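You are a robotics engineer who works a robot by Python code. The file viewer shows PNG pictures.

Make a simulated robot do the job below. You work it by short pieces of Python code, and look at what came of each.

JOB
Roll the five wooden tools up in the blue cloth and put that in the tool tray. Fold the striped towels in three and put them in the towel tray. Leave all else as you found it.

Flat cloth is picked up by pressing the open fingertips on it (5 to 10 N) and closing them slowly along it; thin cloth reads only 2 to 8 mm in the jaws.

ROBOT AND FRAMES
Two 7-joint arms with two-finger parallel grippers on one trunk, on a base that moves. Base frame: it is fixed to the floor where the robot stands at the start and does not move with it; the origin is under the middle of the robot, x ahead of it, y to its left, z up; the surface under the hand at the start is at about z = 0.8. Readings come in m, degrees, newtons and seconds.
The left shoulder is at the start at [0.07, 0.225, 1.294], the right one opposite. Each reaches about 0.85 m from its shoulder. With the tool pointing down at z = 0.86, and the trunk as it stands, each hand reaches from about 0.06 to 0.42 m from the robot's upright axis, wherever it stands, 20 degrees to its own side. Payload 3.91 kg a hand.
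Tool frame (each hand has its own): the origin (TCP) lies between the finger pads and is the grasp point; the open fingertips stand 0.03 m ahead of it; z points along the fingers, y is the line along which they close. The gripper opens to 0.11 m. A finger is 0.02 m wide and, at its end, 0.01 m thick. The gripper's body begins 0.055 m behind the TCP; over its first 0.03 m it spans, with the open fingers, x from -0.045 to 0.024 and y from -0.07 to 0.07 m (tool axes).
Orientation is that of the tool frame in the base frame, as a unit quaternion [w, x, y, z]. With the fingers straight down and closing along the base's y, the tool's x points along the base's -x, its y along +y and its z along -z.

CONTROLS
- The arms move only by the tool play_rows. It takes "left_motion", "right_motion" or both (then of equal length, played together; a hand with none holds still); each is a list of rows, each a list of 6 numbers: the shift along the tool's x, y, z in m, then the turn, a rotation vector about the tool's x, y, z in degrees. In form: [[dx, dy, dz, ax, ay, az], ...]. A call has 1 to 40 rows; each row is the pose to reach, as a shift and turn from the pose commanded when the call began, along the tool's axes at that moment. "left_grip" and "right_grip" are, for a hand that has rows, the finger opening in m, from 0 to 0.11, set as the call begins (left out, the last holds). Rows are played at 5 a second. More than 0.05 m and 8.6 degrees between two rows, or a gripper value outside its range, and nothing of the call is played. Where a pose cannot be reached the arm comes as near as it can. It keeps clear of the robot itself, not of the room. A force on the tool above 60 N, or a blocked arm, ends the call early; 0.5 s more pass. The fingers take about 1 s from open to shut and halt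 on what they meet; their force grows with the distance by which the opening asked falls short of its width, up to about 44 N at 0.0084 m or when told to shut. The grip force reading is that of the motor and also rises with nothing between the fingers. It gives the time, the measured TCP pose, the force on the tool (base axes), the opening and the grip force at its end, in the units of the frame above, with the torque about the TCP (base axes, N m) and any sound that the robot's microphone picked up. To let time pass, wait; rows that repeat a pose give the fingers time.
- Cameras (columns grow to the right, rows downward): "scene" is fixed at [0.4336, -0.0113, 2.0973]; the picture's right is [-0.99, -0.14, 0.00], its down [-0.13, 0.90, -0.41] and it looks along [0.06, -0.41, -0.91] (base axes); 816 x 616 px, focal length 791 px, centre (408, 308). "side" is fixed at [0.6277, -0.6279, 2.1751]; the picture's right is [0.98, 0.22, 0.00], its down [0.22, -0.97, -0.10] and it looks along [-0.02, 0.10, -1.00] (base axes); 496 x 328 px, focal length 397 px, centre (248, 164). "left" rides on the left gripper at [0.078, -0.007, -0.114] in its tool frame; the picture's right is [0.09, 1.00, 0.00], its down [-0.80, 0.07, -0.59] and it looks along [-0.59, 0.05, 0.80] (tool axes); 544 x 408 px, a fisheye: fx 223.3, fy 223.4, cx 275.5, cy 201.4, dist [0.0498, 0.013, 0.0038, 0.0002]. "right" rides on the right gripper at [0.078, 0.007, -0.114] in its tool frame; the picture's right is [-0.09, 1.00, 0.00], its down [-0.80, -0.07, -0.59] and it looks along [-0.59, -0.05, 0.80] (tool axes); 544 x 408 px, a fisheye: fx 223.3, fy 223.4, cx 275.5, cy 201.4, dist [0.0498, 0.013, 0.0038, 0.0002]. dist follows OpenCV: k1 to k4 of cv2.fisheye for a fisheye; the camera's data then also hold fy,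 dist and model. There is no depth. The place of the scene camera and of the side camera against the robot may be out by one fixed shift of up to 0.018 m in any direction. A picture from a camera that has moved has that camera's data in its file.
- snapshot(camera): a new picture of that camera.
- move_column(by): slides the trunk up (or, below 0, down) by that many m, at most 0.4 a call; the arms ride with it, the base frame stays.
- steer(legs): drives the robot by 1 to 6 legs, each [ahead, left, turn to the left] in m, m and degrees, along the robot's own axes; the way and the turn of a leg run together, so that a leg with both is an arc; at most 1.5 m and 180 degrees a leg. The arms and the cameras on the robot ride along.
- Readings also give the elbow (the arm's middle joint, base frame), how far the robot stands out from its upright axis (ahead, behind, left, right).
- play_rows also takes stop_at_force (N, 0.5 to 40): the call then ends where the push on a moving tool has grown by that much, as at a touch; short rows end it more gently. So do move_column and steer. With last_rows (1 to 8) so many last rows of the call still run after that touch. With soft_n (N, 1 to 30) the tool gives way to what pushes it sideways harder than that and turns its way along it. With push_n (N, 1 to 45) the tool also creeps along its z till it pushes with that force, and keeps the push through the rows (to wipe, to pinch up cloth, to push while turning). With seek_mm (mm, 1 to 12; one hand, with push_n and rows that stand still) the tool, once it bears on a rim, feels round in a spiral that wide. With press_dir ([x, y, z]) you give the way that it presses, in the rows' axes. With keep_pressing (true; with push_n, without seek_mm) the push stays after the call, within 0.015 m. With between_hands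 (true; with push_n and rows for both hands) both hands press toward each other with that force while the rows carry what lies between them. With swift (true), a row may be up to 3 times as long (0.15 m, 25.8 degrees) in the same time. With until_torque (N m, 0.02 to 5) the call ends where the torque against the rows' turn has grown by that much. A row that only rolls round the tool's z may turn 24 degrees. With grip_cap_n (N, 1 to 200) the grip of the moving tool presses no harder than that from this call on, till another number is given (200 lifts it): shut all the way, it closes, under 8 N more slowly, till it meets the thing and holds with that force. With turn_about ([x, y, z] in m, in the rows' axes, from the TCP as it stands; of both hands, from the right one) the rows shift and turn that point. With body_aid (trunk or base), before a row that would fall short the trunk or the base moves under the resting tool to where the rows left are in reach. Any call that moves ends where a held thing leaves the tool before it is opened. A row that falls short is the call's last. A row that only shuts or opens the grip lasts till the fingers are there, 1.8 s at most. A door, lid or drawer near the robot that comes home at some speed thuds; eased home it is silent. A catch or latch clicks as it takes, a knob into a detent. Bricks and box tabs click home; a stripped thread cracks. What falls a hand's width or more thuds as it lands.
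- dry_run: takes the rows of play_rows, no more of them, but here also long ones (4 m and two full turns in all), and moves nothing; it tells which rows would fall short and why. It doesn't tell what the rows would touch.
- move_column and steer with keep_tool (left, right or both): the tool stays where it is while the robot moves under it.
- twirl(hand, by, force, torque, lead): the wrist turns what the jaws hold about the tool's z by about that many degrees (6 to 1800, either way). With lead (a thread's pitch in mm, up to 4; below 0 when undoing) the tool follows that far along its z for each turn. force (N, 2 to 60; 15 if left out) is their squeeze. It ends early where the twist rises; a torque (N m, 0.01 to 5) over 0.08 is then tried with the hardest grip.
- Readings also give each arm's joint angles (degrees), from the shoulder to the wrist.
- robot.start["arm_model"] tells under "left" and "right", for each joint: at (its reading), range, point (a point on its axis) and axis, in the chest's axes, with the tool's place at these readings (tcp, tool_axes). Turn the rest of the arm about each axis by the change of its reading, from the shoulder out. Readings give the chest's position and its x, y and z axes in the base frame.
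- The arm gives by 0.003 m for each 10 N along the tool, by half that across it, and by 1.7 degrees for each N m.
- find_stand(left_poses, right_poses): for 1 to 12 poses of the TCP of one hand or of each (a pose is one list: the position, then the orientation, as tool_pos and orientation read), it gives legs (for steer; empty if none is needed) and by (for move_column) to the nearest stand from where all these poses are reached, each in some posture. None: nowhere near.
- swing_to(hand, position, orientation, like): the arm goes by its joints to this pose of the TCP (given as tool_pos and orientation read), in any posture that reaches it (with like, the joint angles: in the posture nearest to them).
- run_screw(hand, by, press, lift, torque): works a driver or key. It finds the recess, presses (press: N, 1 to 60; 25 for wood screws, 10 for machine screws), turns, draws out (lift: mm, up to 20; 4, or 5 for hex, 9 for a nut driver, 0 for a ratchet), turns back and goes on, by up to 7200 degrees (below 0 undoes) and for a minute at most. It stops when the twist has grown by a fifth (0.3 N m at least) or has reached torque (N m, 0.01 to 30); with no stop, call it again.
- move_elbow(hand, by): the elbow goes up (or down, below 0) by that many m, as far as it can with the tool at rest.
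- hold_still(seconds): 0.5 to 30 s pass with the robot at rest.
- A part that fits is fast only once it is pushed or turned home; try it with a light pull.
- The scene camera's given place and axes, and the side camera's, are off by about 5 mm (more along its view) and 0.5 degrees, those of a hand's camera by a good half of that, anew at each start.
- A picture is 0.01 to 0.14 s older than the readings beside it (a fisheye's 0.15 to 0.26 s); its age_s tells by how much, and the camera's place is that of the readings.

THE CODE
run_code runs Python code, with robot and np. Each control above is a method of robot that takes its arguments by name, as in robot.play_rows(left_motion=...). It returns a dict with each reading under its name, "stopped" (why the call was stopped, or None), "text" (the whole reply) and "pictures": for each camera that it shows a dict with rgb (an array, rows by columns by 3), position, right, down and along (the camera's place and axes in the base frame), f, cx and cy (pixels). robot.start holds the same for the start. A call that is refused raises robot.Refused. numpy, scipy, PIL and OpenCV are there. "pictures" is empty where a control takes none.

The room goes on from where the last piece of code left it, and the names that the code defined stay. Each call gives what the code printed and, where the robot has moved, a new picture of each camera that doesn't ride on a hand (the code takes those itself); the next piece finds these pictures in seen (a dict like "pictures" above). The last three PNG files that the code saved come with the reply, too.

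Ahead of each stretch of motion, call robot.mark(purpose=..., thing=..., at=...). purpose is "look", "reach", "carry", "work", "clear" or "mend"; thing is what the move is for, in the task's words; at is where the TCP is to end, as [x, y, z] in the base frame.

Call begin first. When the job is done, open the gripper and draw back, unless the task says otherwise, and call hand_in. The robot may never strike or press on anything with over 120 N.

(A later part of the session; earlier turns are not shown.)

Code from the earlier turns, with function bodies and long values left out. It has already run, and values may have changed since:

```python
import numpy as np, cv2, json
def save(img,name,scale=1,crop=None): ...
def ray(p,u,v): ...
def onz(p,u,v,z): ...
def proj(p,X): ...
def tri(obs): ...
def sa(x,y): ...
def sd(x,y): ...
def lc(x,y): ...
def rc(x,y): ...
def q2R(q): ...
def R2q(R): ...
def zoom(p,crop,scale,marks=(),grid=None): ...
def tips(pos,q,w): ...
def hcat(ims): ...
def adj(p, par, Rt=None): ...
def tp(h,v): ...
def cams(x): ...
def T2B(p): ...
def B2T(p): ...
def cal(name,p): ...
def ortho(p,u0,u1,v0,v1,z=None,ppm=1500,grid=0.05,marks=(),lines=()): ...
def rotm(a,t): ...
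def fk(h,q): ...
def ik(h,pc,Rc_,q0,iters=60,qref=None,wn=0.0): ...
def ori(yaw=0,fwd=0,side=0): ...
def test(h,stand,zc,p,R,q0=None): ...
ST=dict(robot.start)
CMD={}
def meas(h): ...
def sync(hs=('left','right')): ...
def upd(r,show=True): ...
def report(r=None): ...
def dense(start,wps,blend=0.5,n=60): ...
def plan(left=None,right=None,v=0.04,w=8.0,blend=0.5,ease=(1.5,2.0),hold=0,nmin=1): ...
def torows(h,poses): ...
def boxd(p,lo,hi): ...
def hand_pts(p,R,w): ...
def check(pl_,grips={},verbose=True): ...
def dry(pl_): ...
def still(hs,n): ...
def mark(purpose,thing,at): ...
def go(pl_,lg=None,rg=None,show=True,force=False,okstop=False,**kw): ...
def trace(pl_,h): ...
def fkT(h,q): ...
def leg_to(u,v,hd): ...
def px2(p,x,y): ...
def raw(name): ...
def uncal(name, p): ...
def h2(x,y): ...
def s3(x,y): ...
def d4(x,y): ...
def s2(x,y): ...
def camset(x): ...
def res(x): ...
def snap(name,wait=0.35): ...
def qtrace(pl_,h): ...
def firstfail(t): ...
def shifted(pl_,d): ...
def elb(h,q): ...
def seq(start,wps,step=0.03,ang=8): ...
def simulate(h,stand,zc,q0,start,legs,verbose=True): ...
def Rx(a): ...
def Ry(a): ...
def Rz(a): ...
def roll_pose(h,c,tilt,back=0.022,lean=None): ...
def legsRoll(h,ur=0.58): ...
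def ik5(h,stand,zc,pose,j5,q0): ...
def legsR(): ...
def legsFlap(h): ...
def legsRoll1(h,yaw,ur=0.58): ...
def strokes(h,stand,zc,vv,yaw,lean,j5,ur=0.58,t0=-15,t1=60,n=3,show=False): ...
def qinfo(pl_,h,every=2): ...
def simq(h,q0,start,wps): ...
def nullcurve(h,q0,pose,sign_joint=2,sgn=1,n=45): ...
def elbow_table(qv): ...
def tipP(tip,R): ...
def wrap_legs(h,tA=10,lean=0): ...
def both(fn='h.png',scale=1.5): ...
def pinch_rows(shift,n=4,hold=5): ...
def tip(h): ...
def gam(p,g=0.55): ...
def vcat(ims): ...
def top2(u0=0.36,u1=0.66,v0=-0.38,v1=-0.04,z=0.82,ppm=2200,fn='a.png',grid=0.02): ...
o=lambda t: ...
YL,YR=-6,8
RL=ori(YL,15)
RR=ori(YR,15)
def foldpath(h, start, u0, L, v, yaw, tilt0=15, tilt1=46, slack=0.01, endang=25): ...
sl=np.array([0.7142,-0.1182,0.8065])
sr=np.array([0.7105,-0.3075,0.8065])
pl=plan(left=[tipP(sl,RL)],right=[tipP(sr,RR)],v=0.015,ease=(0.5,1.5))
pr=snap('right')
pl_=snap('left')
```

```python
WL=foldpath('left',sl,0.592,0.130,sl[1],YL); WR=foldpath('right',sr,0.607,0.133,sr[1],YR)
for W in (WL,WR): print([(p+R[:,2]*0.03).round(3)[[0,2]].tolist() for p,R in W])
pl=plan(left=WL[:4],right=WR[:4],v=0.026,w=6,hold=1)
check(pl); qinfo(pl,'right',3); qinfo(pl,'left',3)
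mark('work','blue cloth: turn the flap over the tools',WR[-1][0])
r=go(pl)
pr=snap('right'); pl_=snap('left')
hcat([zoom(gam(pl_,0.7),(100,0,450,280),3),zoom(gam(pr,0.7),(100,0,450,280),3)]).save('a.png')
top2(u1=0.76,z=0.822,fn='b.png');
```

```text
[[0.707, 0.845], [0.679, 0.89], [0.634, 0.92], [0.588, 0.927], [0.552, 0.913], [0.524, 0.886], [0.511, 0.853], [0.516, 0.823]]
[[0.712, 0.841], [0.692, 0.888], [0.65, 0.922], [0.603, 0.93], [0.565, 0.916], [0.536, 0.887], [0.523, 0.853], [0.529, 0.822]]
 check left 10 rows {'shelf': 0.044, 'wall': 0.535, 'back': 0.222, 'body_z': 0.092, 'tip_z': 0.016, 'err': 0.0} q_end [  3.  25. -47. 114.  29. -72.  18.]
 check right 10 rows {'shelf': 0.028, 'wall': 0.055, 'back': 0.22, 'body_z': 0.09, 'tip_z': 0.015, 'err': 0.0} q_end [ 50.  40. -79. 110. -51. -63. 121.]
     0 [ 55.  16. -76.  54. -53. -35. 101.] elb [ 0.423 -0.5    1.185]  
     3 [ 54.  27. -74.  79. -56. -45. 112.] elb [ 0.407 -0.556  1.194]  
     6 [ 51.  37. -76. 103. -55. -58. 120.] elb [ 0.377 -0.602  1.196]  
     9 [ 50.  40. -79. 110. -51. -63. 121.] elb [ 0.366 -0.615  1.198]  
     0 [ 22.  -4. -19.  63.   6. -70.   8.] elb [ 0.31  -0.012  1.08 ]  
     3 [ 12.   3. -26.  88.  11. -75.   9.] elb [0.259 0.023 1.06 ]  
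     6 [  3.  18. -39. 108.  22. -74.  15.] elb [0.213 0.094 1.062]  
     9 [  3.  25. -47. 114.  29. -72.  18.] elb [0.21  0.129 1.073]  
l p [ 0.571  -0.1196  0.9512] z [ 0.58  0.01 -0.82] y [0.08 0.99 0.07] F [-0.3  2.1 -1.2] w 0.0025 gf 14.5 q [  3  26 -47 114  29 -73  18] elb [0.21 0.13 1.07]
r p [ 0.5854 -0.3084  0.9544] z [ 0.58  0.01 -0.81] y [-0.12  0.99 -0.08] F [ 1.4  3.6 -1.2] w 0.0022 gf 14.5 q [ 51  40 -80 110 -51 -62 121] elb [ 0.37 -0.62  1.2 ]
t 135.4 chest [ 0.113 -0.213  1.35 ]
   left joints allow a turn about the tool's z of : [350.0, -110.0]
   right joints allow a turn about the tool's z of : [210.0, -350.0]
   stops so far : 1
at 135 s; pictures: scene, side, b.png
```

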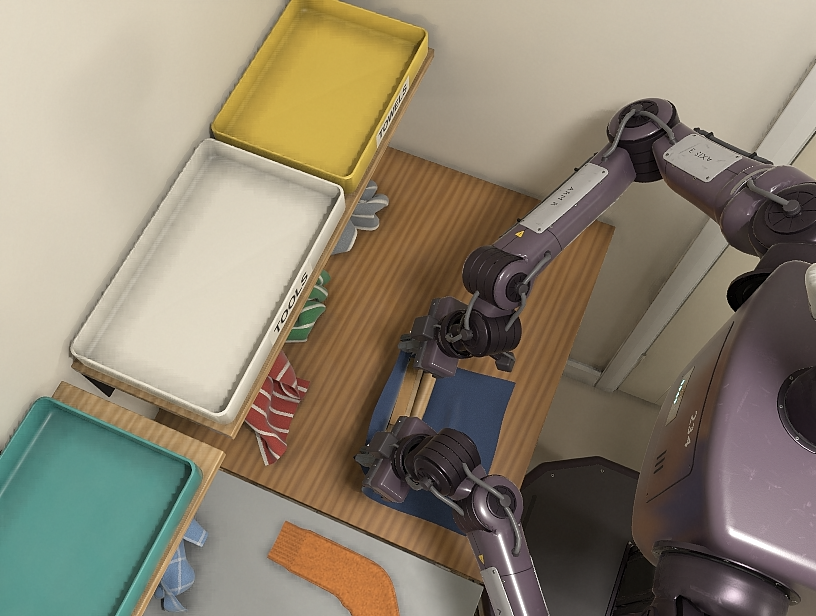

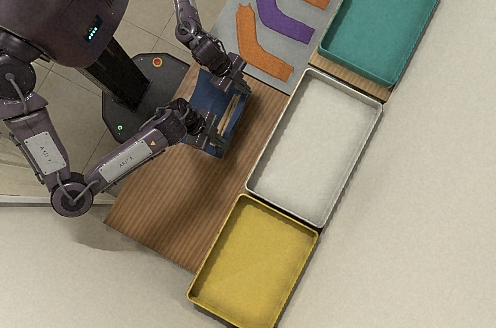

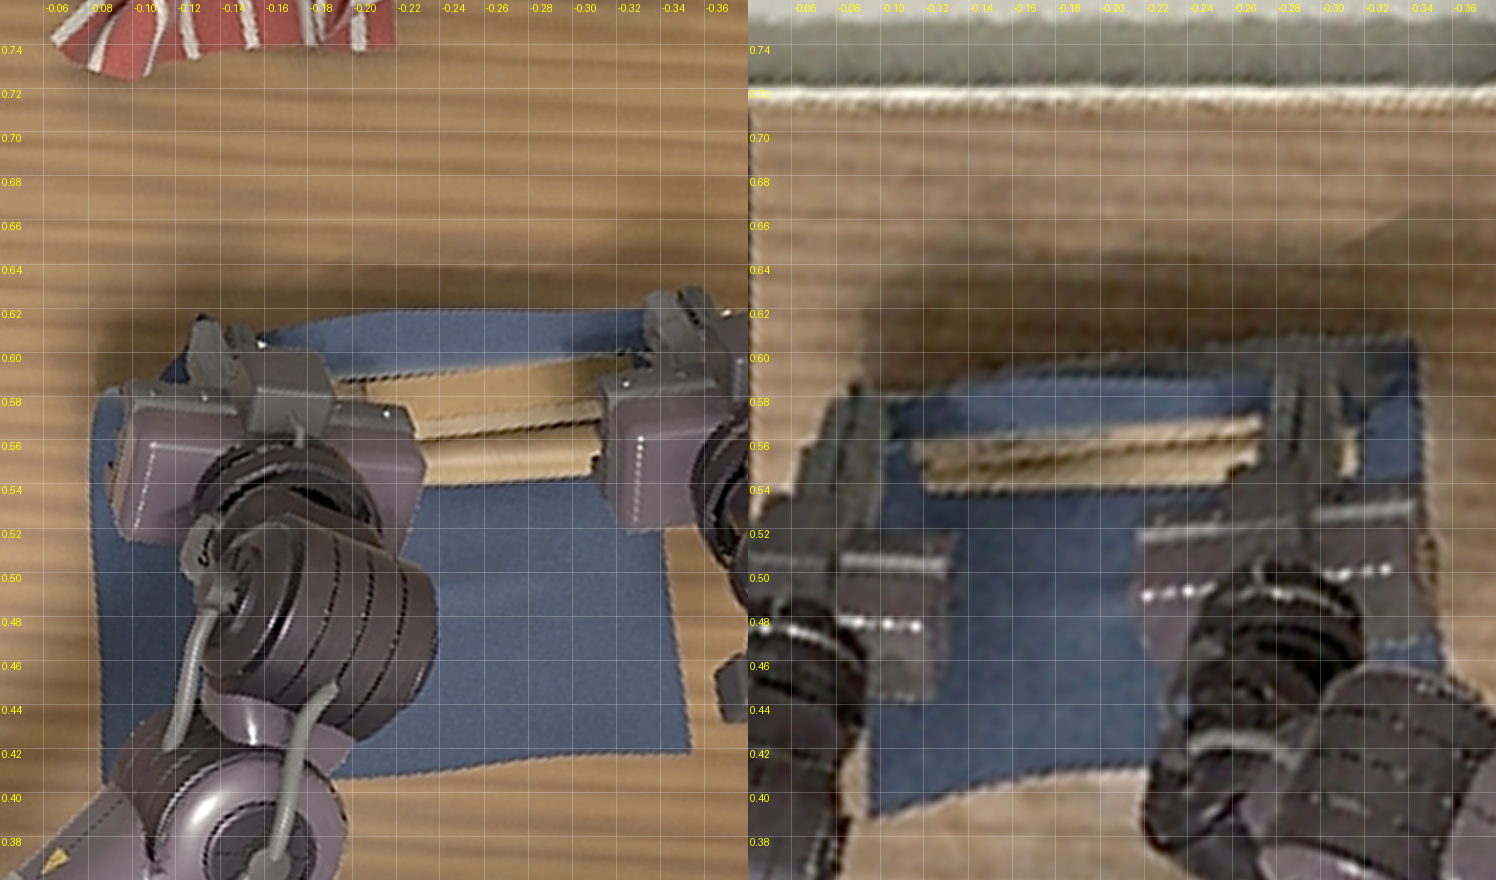

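```python
pr=snap('right'); pl_=snap('left')
hcat([zoom(gam(pl_,0.7),(130,0,430,280),3),zoom(gam(pr,0.7),(130,0,430,280),3)]).save('c.png')
```

```text
at 135 s; pictures: c.png
```

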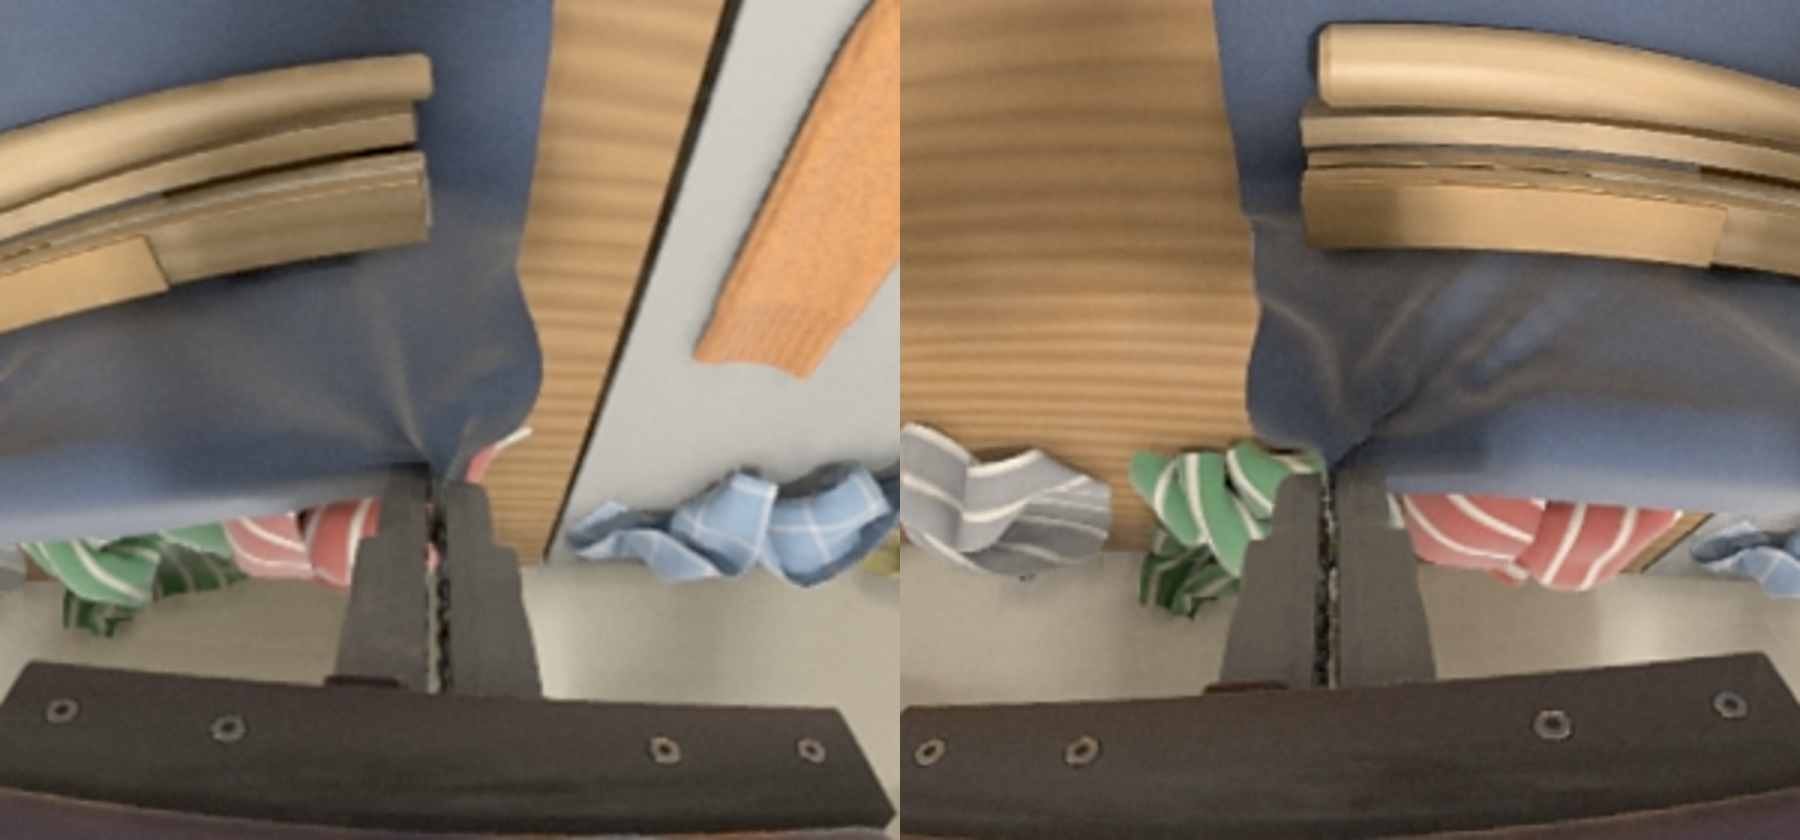

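```python
hcat([ortho(gam(pl_,0.7),0.51,0.64,-0.21,-0.08,z=0.847,ppm=6000,grid=0.01),ortho(gam(pr,0.7),0.51,0.64,-0.35,-0.22,z=0.847,ppm=6000,grid=0.01)]).save('a.png')
print(B2T(pl_['position']),B2T(pr['position']))
```

```text
[ 0.4412 -0.1168  0.9989] [ 0.4599 -0.313   1.0012]
at 135 s; pictures: a.png
```

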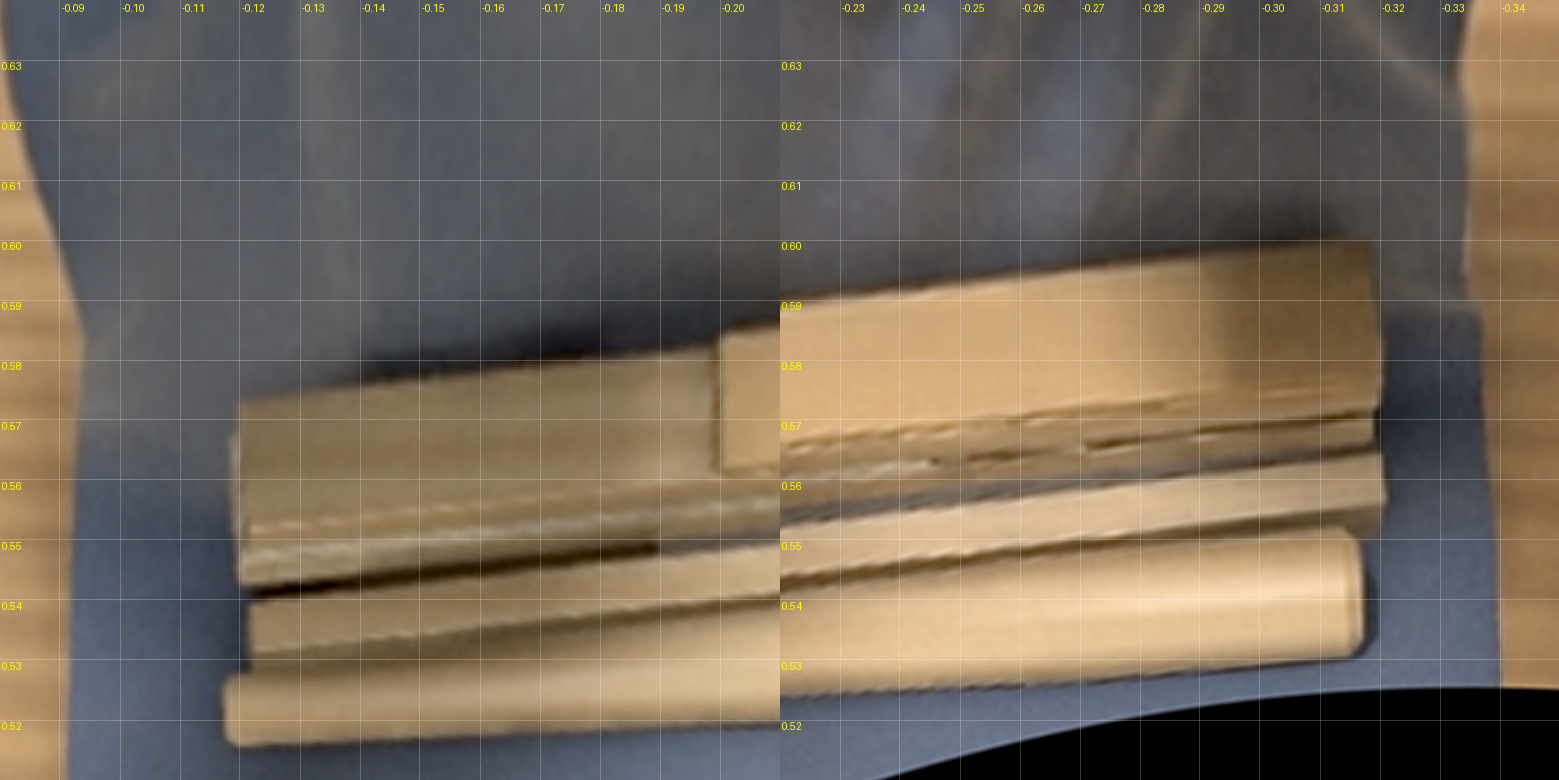

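```python
tl_=[(0.570,0.913,39),(0.542,0.892,43),(0.527,0.866,47),(0.524,0.843,50),(0.526,0.831,51)]
tr_=[(0.590,0.918,39),(0.562,0.897,43),(0.546,0.868,47),(0.541,0.846,50),(0.540,0.835,51)]
WL=[tipP((u,-0.1175,z),ori(YL,t)) for u,z,t in tl_]; WR=[tipP((u,-0.3085,z),ori(YR,t)) for u,z,t in tr_]
pl=plan(left=WL,right=WR,v=0.02,w=5,hold=1)
check(pl); qinfo(pl,'right',2); qinfo(pl,'left',3); print(dry(pl))
```

```text
check left 10 rows {'shelf': 0.164, 'wall': 0.536, 'back': 0.37, 'body_z': 0.035, 'tip_z': 0.022, 'err': 0.0} q_end [  3.  32. -73. 100.  55. -41.  23.]
 check right 10 rows {'shelf': 0.145, 'wall': 0.043, 'back': 0.353, 'body_z': 0.038, 'tip_z': 0.026, 'err': 0.0} q_end [  71.   21. -146.  103.   20.  -74.  114.]
     0 [ 51.  41. -83. 110. -46. -63. 119.] elb [ 0.366 -0.619  1.203]  
     2 [  57.   43. -102.  114.  -22.  -67.  111.] elb [ 0.372 -0.627  1.222]  
     4 [  67.   37. -125.  113.    1.  -70.  108.] elb [ 0.404 -0.604  1.244]  
     6 [  71.   26. -141.  107.   16.  -73.  111.] elb [ 0.434 -0.556  1.248]  
     8 [  71.   21. -146.  103.   20.  -74.  114.] elb [ 0.441 -0.533  1.241]  
     9 [  71.   21. -146.  103.   20.  -74.  114.] elb [ 0.441 -0.533  1.241]  
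     0 [  3.  27. -49. 114.  31. -70.  19.] elb [0.208 0.137 1.076]  
     3 [  5.  34. -66. 113.  48. -59.  19.] elb [0.211 0.167 1.092]  
     6 [  3.  33. -73. 105.  55. -45.  21.] elb [0.199 0.161 1.087]  
     9 [  3.  32. -73. 100.  55. -41.  23.] elb [0.198 0.155 1.084]  
every row is in reach
at 135 s; pictures: scene, side
```

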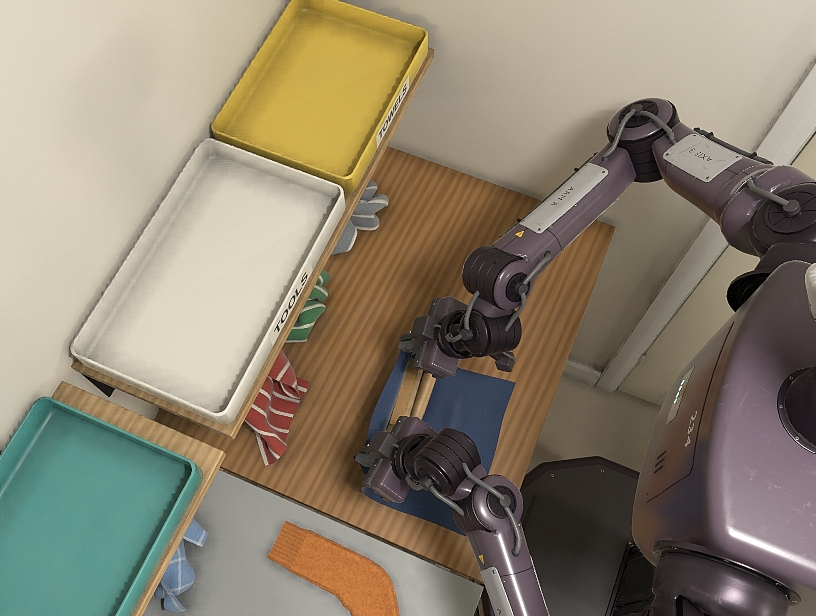

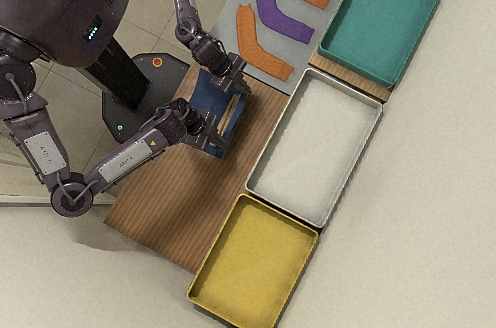

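```python
r=robot.move_elbow(hand='right',by=-0.115); upd(r); print(r['stopped'])
pl=plan(left=WL,right=WR,v=0.02,w=5,hold=1)
check(pl); Q=qinfo(pl,'right',2); print(dry(pl))
print({h:CMD[h][0].round(4) for h in CMD})
```

```text
l p [ 0.5711 -0.1196  0.9511] z [ 0.58  0.01 -0.82] y [0.08 0.99 0.07] F [-2.1  2.1 -0.8] w 0.0025 gf 14.3 q [  3  25 -47 114  29 -72  18] elb [0.21 0.13 1.07]
r p [ 0.5855 -0.3081  0.9548] z [ 0.58  0.01 -0.81] y [-0.12  0.99 -0.08] F [ 1.9  3.5 -1.7] w 0.0022 gf 13.8 q [  9  31 -45 113  -2 -73  46] elb [ 0.24 -0.58  1.09]
t 137.5 chest [ 0.113 -0.213  1.35 ]
   stops so far : 1
None
 check left 10 rows {'shelf': 0.164, 'wall': 0.536, 'back': 0.37, 'body_z': 0.035, 'tip_z': 0.022, 'err': 0.0} q_end [  3.  31. -73. 100.  55. -41.  23.]
 check right 10 rows {'shelf': 0.145, 'wall': 0.046, 'back': 0.353, 'body_z': 0.038, 'tip_z': 0.026, 'err': 0.0} q_end [  28.   36. -102.   99.   56.  -54.   42.]
     0 [ 11.  33. -49. 113.   1. -71.  48.] elb [ 0.239 -0.588  1.099]  
     2 [ 20.  41. -71. 114.  19. -67.  50.] elb [ 0.266 -0.62   1.131]  
     4 [ 28.  42. -90. 111.  40. -63.  45.] elb [ 0.29  -0.62   1.142]  
     6 [  29.   38. -100.  104.   54.  -57.   42.] elb [ 0.296 -0.604  1.132]  
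     8 [  28.   36. -102.   99.   56.  -54.   42.] elb [ 0.294 -0.595  1.125]  
     9 [  28.   36. -102.   99.   56.  -54.   42.] elb [ 0.294 -0.595  1.125]  
every row is in reach
{'left': array([ 0.5703, -0.1182,  0.9514]), 'right': array([ 0.5852, -0.3075,  0.9544])}
at 138 s; pictures: scene, side
```

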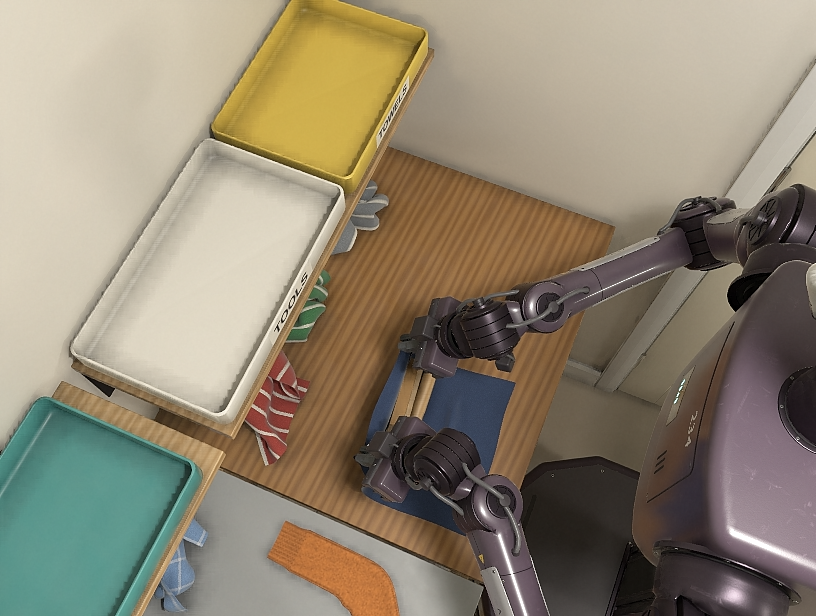

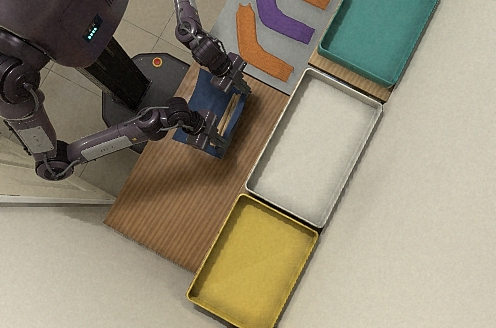

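```python
mark('work','blue cloth: turn the flap over the tools',WR[-1][0])
r=go(pl)
pr=snap('right'); pl_=snap('left')
hcat([zoom(gam(pl_,0.7),(130,100,430,280),3),zoom(gam(pr,0.7),(130,100,430,280),3)]).save('c.png')
top2(u0=0.42,u1=0.66,z=0.83,fn='b.png');
```

```text
l p [ 0.5032 -0.119   0.8502] z [ 0.77 -0.   -0.63] y [0.07 0.99 0.08] F [-0.7  1.7 -1.3] w 0.0025 gf 14.4 q [  3  32 -73 100  55 -41  23] elb [0.2  0.15 1.09]
r p [ 0.5168 -0.3095  0.8543] z [ 0.77  0.01 -0.63] y [-0.09  0.99 -0.11] F [1.3 3.7 0.6] w 0.0022 gf 14.0 q [ 25  36 -98 100  56 -52  39] elb [ 0.28 -0.6   1.12]
t 139.8 chest [ 0.112 -0.213  1.35 ]
   left joints allow a turn about the tool's z of : [280.0, -190.0]
   right joints allow a turn about the tool's z of : [190.0, -290.0]
   stops so far : 1
at 140 s; pictures: scene, side, c.png, b.png
```

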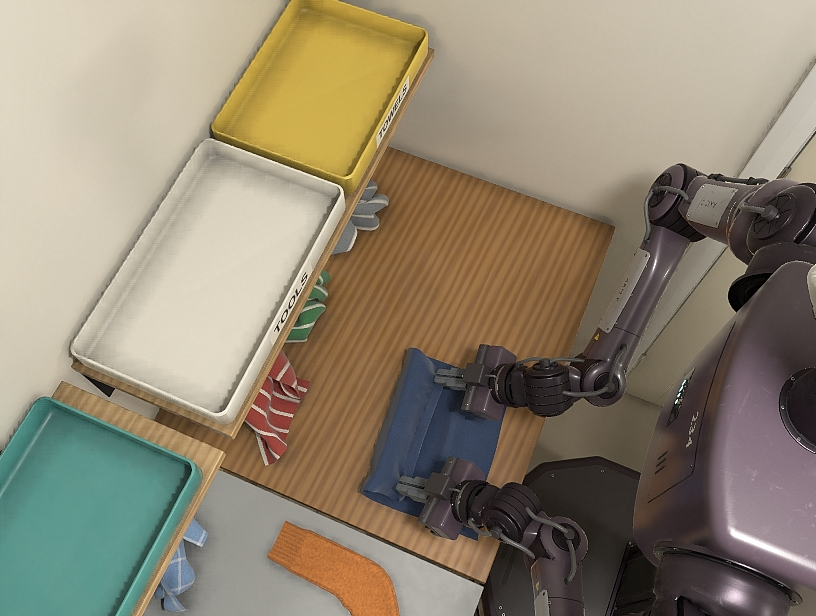

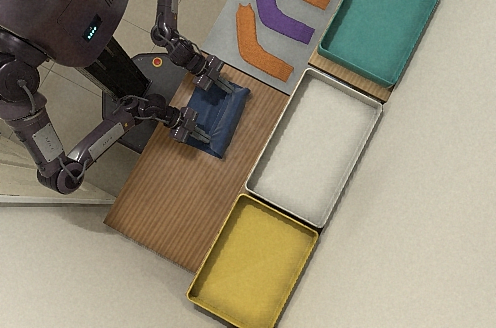

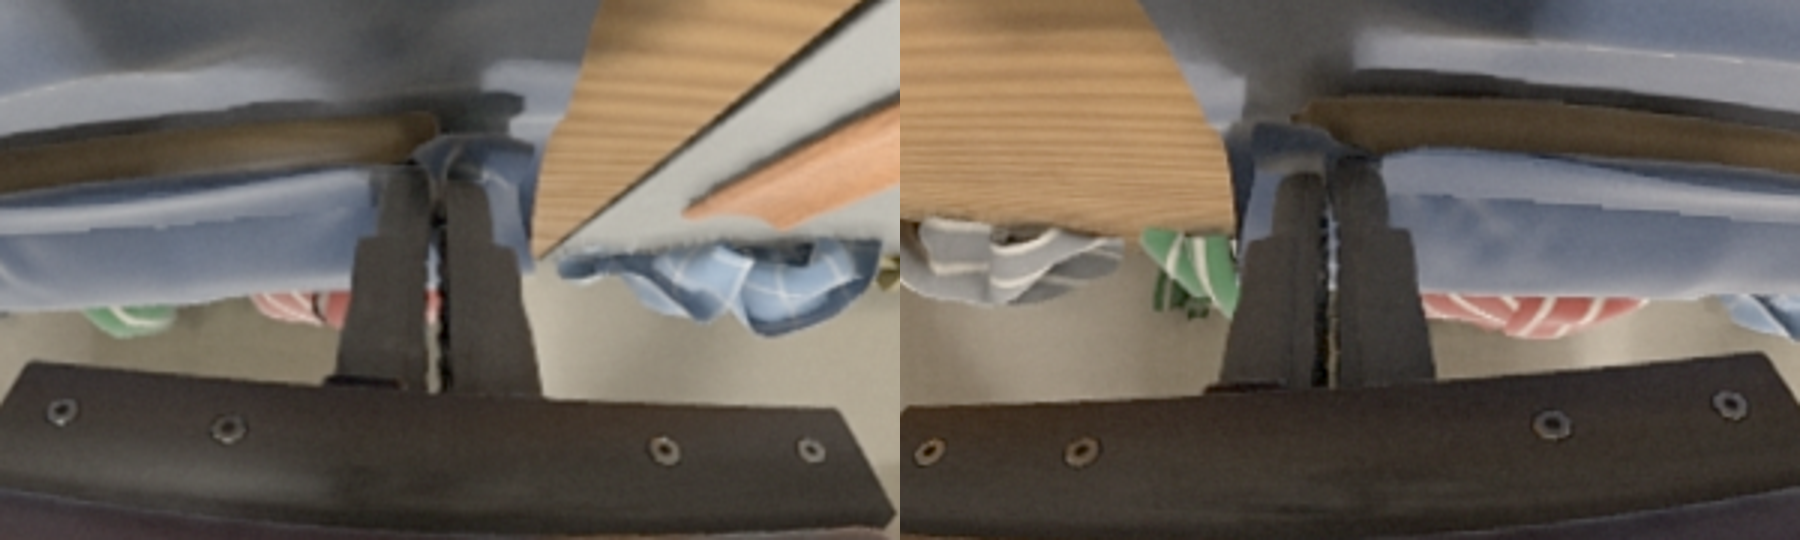

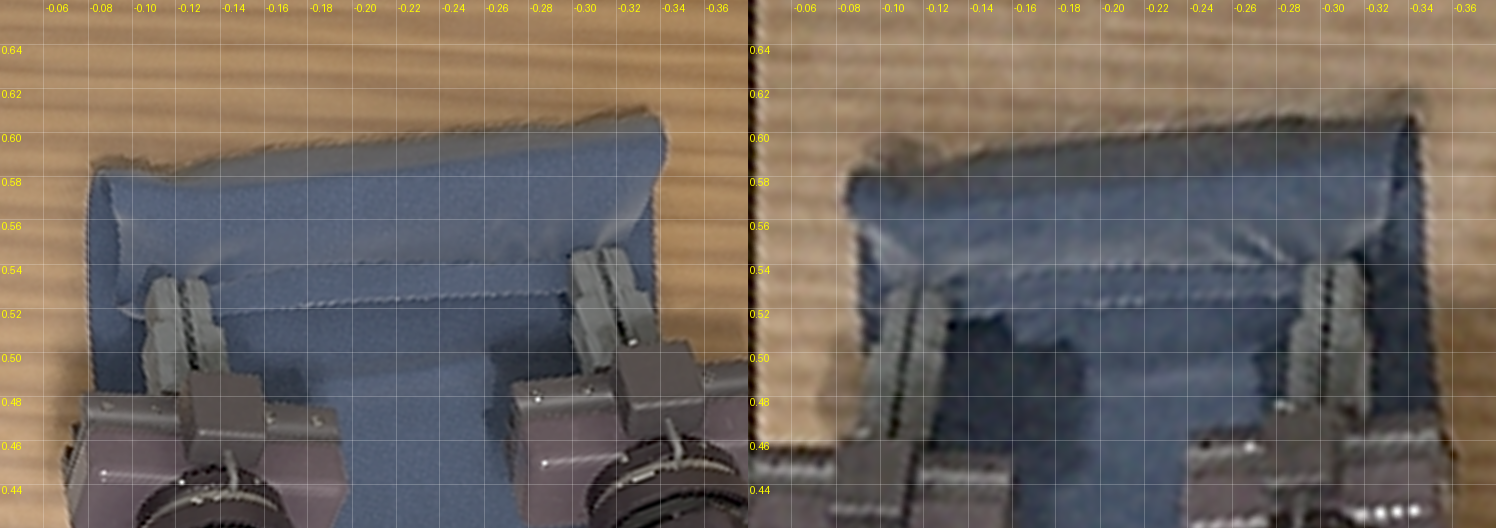

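```python
def rel(h,d,dR=None):
    p,R=CMD[h]; return (p+np.array(d,float),R if dR is None else dR@R)
pl=plan(left=[rel('left',(-0.022,0.002,0.004)),rel('left',(-0.026,0.004,0.03),Ry(8))],right=[rel('right',(-0.022,-0.002,0.004)),rel('right',(-0.026,-0.004,0.03),Ry(8))],v=0.02)
for h in pl: pl[h]=[CMD[h]]*2+pl[h]
check(pl)
mark('clear','blue cloth flap',pl['right'][-1][0])
r=go(pl,lg=0.03,rg=0.03)
pr=snap('right'); pl_=snap('left')
hcat([zoom(gam(pl_,0.7),(130,100,430,280),3),zoom(gam(pr,0.7),(130,100,430,280),3)]).save('c.png')
top2(u0=0.42,u1=0.66,z=0.825,fn='b.png');
```

```text
check left 6 rows {'shelf': 0.278, 'wall': 0.536, 'back': 0.427, 'body_z': 0.035, 'tip_z': 0.022, 'err': 0.0} q_end [  1.  35. -72. 111.  55. -52.  19.]
 check right 6 rows {'shelf': 0.262, 'wall': 0.05, 'back': 0.413, 'body_z': 0.038, 'tip_z': 0.026, 'err': 0.0} q_end [ 24.  42. -94. 111.  50. -61.  39.]
l p [ 0.4772 -0.1147  0.8799] z [ 0.68  0.   -0.73] y [0.08 0.99 0.08] F [-0.7  3.7 -0.9] w 0.0295 gf 0.1 q [  2  36 -73 111  56 -52  18] elb [0.19 0.17 1.1 ]
r p [ 0.4908 -0.3137  0.8829] z [ 0.68  0.01 -0.73] y [-0.11  0.99 -0.09] F [1.2 1.9 0.3] w 0.0301 gf 0.0 q [ 25  42 -96 111  51 -61  39] elb [ 0.28 -0.62  1.13]
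t 142.7 chest [ 0.111 -0.213  1.35 ]
   left joints allow a turn about the tool's z of : [360.0, -190.0]
   right joints allow a turn about the tool's z of : [190.0, -360.0]
   stops so far : 1
at 143 s; pictures: scene, side, c.png, b.png
```

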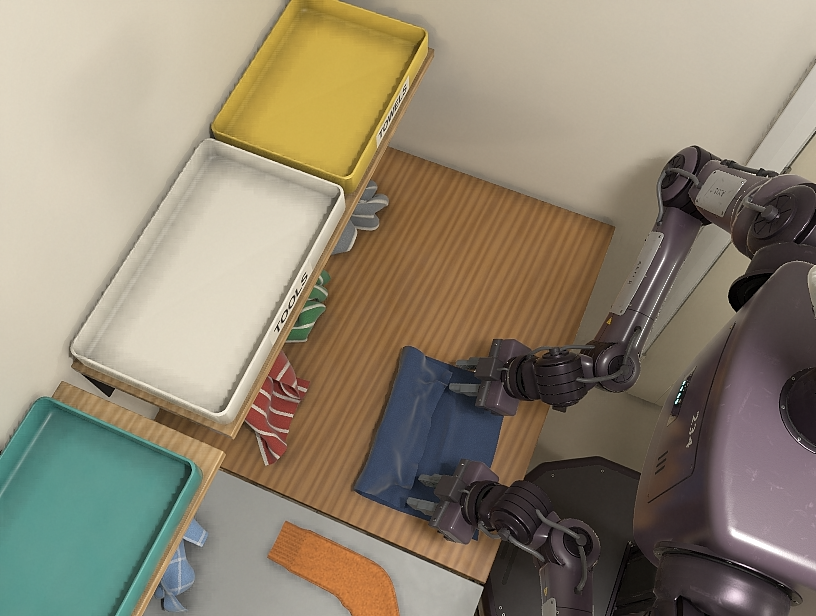

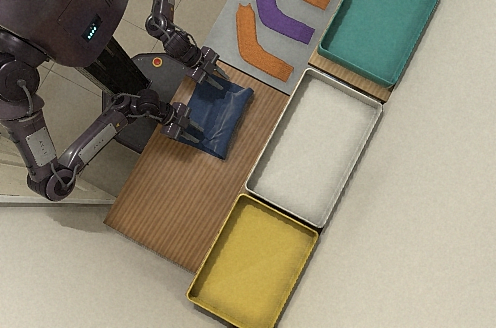

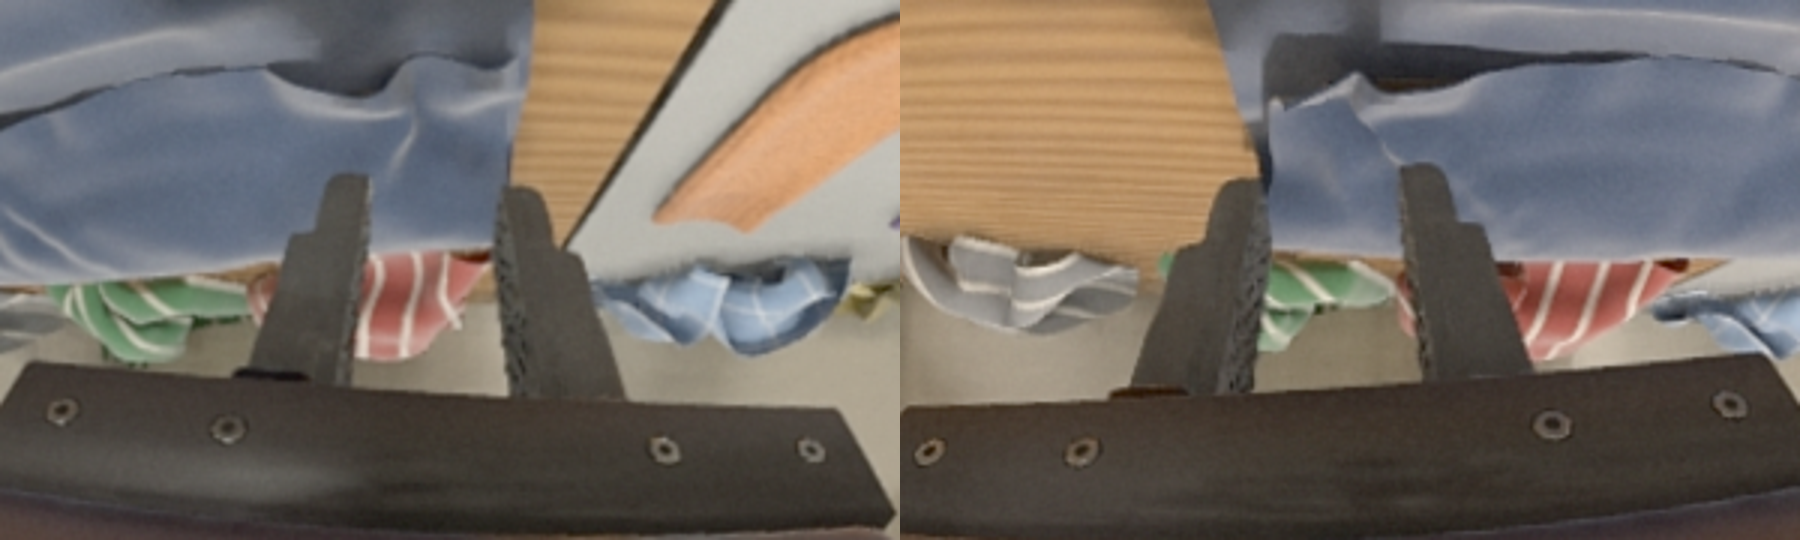

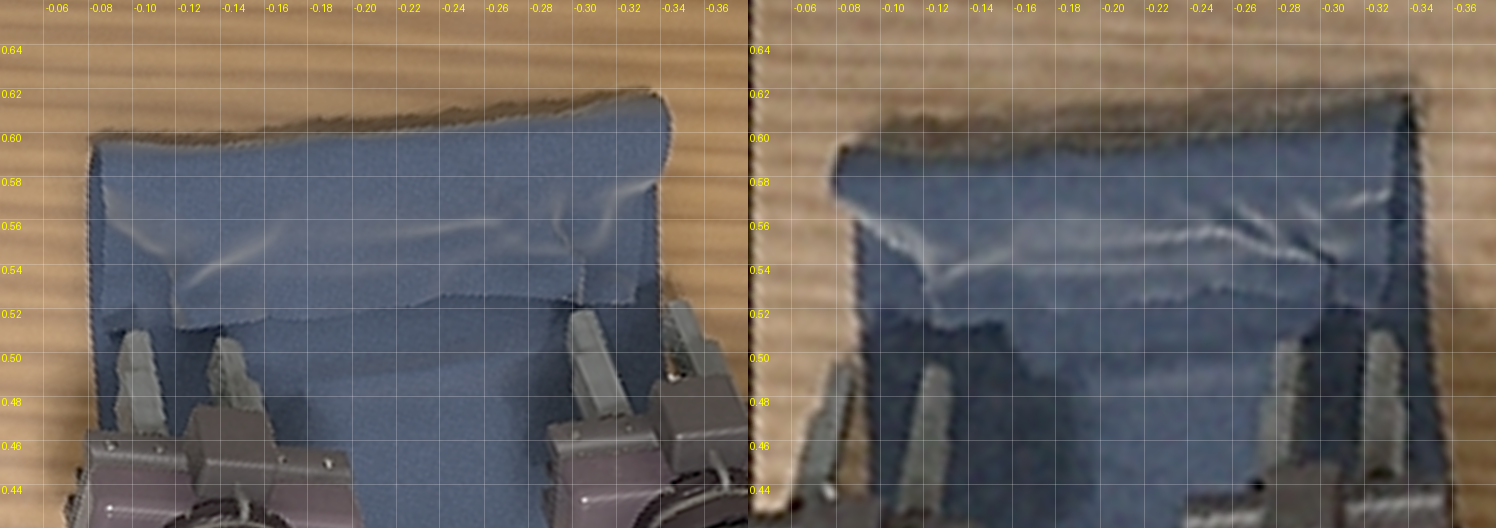

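```python
ps=snap('scene'); pd=snap('side')
hcat([ortho(gam(ps,0.7),0.36,0.64,-0.38,-0.06,z=0.803,ppm=2600,grid=0.02),ortho(gam(pd,0.7),0.36,0.64,-0.38,-0.06,z=0.803,ppm=2600,grid=0.02)]).save('a.png')
for tilt in (5,12,20,30):
  for yl,yr in((0,0),(-15,15),(10,0)):
    out=[]
    for h,t,y in(('left',(0.400,-0.110,0.804),yl),('right',(0.429,-0.328,0.804),yr)):
        Q,EL,E,cam=simq(h,ST[h+'_joint angles'],CMD[h],[tipP((t[0]+0.01,t[1],0.84),ori(y,tilt+5)),tipP(t,ori(y,tilt))])
        out.append(f"{h[0]} {Q[-1].round(0)} E{E:.3f} {'CAM' if cam else ''} elbv {EL[:,1].min():.2f}")
    print(tilt,yl,yr,' | '.join(out))
```

```text
5 0 0 l [-22.  16. -34. 112.  17. -81.  20.] E0.000  elbv 0.09 | r [-18.  14. -22. 109. -24. -81.  50.] E0.000  elbv -0.63
5 -15 15 l [-21.  17. -32. 112.   5. -81.  16.] E0.000  elbv 0.09 | r [-16.  15. -21. 108. -39. -81.  48.] E0.000  elbv -0.63
5 10 0 l [-22.  15. -35. 111.  25. -81.  23.] E0.000  elbv 0.08 | r [-18.  14. -22. 109. -24. -81.  50.] E0.000  elbv -0.63
12 0 0 l [-21.  24. -42. 114.  21. -73.  26.] E0.000  elbv 0.12 | r [-16.  27. -34. 112. -17. -73.  58.] E0.000  elbv -0.63
12 -15 15 l [-19.  27. -42. 114.  13. -74.  21.] E0.000  elbv 0.14 | r [-12.  30. -35. 111. -26. -73.  55.] E0.000  elbv -0.64
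12 10 0 l [-22.  22. -41. 113.  26. -73.  31.] E0.000  elbv 0.12 | r [-16.  27. -34. 112. -17. -73.  58.] E0.000  elbv -0.63
20 0 0 l [-14.  34. -56. 114.  31. -66.  33.] E0.000  elbv 0.17 | r [ -5.  41. -56. 114.   1. -67.  64.] E0.000  elbv -0.64
20 -15 15 l [-11.  36. -59. 114.  28. -67.  24.] E0.000  elbv 0.18 | r [ -0.  43. -59. 114.  -4. -67.  57.] E0.000  elbv -0.65
20 10 0 l [-16.  32. -54. 114.  33. -65.  39.] E0.000  elbv 0.16 | r [ -5.  41. -56. 114.   1. -67.  64.] E0.000  elbv -0.64
30 0 0 l [ -7.  37. -73. 112.  51. -56.  30.] E0.000  elbv 0.18 | r [ 13.  46. -87. 112.  33. -62.  58.] E0.000  elbv -0.64
30 -15 15 l [ -4.  38. -76. 112.  51. -57.  18.] E0.000  elbv 0.18 | r [ 17.  46. -91. 112.  32. -62.  47.] E0.000  elbv -0.64
30 10 0 l [ -9.  36. -70. 112.  51. -55.  38.] E0.000  elbv 0.17 | r [ 13.  46. -87. 112.  33. -62.  58.] E0.000  elbv -0.64
at 143 s; pictures: a.png
```

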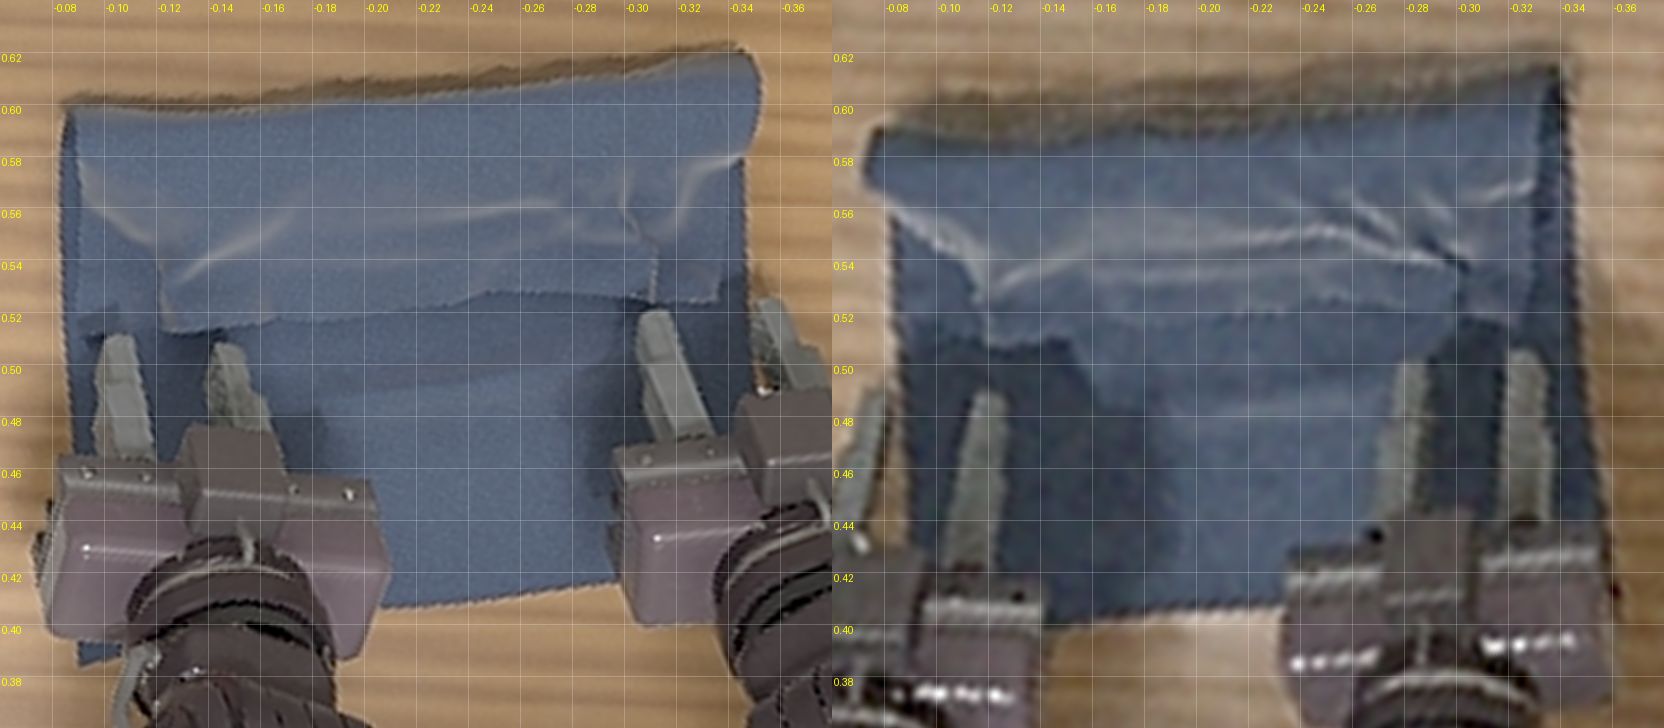

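```python
RL=ori(10,3); RR=ori(2,3)
tl=np.array([0.396,-0.118,0.816]); tr=np.array([0.420,-0.323,0.816])
pl=plan(left=[tipP((0.43,-0.117,0.85),ori(6,16)),tipP(tl,RL)],right=[tipP((0.45,-0.32,0.85),ori(4,16)),tipP(tr,RR)],v=0.035,hold=1)
check(pl); qinfo(pl,'right',3); qinfo(pl,'left',3)
mark('reach','near edge of the blue cloth',(0.42,-0.323,0.832))
r=go(pl,lg=0.036,rg=0.036)
pr=snap('right'); pl_=snap('left')
hcat([ortho(gam(pl_,0.7),0.36,0.46,-0.17,-0.06,z=0.802,ppm=7000,grid=0.01),ortho(gam(pr,0.7),0.37,0.47,-0.38,-0.27,z=0.802,ppm=7000,grid=0.01)]).save('b.png')
```

```text
check left 8 rows {'shelf': 0.282, 'wall': 0.537, 'back': 0.462, 'body_z': 0.093, 'tip_z': 0.015, 'err': 0.0} q_end [-20.  16. -38. 113.  27. -85.  23.]
 check right 8 rows {'shelf': 0.264, 'wall': 0.038, 'back': 0.447, 'body_z': 0.096, 'tip_z': 0.015, 'err': 0.0} q_end [-20.  11. -20. 111. -25. -85.  46.]
     0 [ 23.  43. -90. 113.  42. -64.  44.] elb [ 0.266 -0.626  1.137]  
     3 [-11.  32. -39. 117. -12. -75.  56.] elb [ 0.145 -0.582  1.091]  
     6 [-20.  11. -20. 111. -25. -85.  46.] elb [ 0.095 -0.486  1.067]  
     7 [-20.  11. -20. 111. -25. -85.  46.] elb [ 0.095 -0.486  1.067]  
     0 [  1.  35. -71. 113.  53. -56.  20.] elb [0.189 0.173 1.094]  
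     3 [-12.  28. -51. 118.  34. -76.  28.] elb [0.135 0.144 1.081]  
     6 [-20.  16. -38. 113.  27. -85.  23.] elb [0.095 0.084 1.069]  
     7 [-20.  16. -38. 113.  27. -85.  23.] elb [0.095 0.084 1.069]  
l p [ 0.3942 -0.1191  0.8464] z [ 0.05  0.   -1.  ] y [-0.17  0.99 -0.01] F [0.4 1.5 1.1] w 0.0355 gf 0.0 q [-19  16 -39 113  30 -85  22] elb [0.1  0.08 1.07]
r p [ 0.419  -0.3239  0.8445] z [ 0.05  0.   -1.  ] y [-0.04  1.   -0.  ] F [ 0.5  0.9 -1.5] w 0.0362 gf 0.0 q [-20  12 -22 111 -18 -85  40] elb [ 0.09 -0.49  1.07]
t 144.8 chest [ 0.111 -0.213  1.35 ]
   left joints allow a turn about the tool's z of : [290.0, -200.0]
   right joints allow a turn about the tool's z of : [220.0, -270.0]
   stops so far : 1
at 145 s; pictures: scene, side, b.png
```

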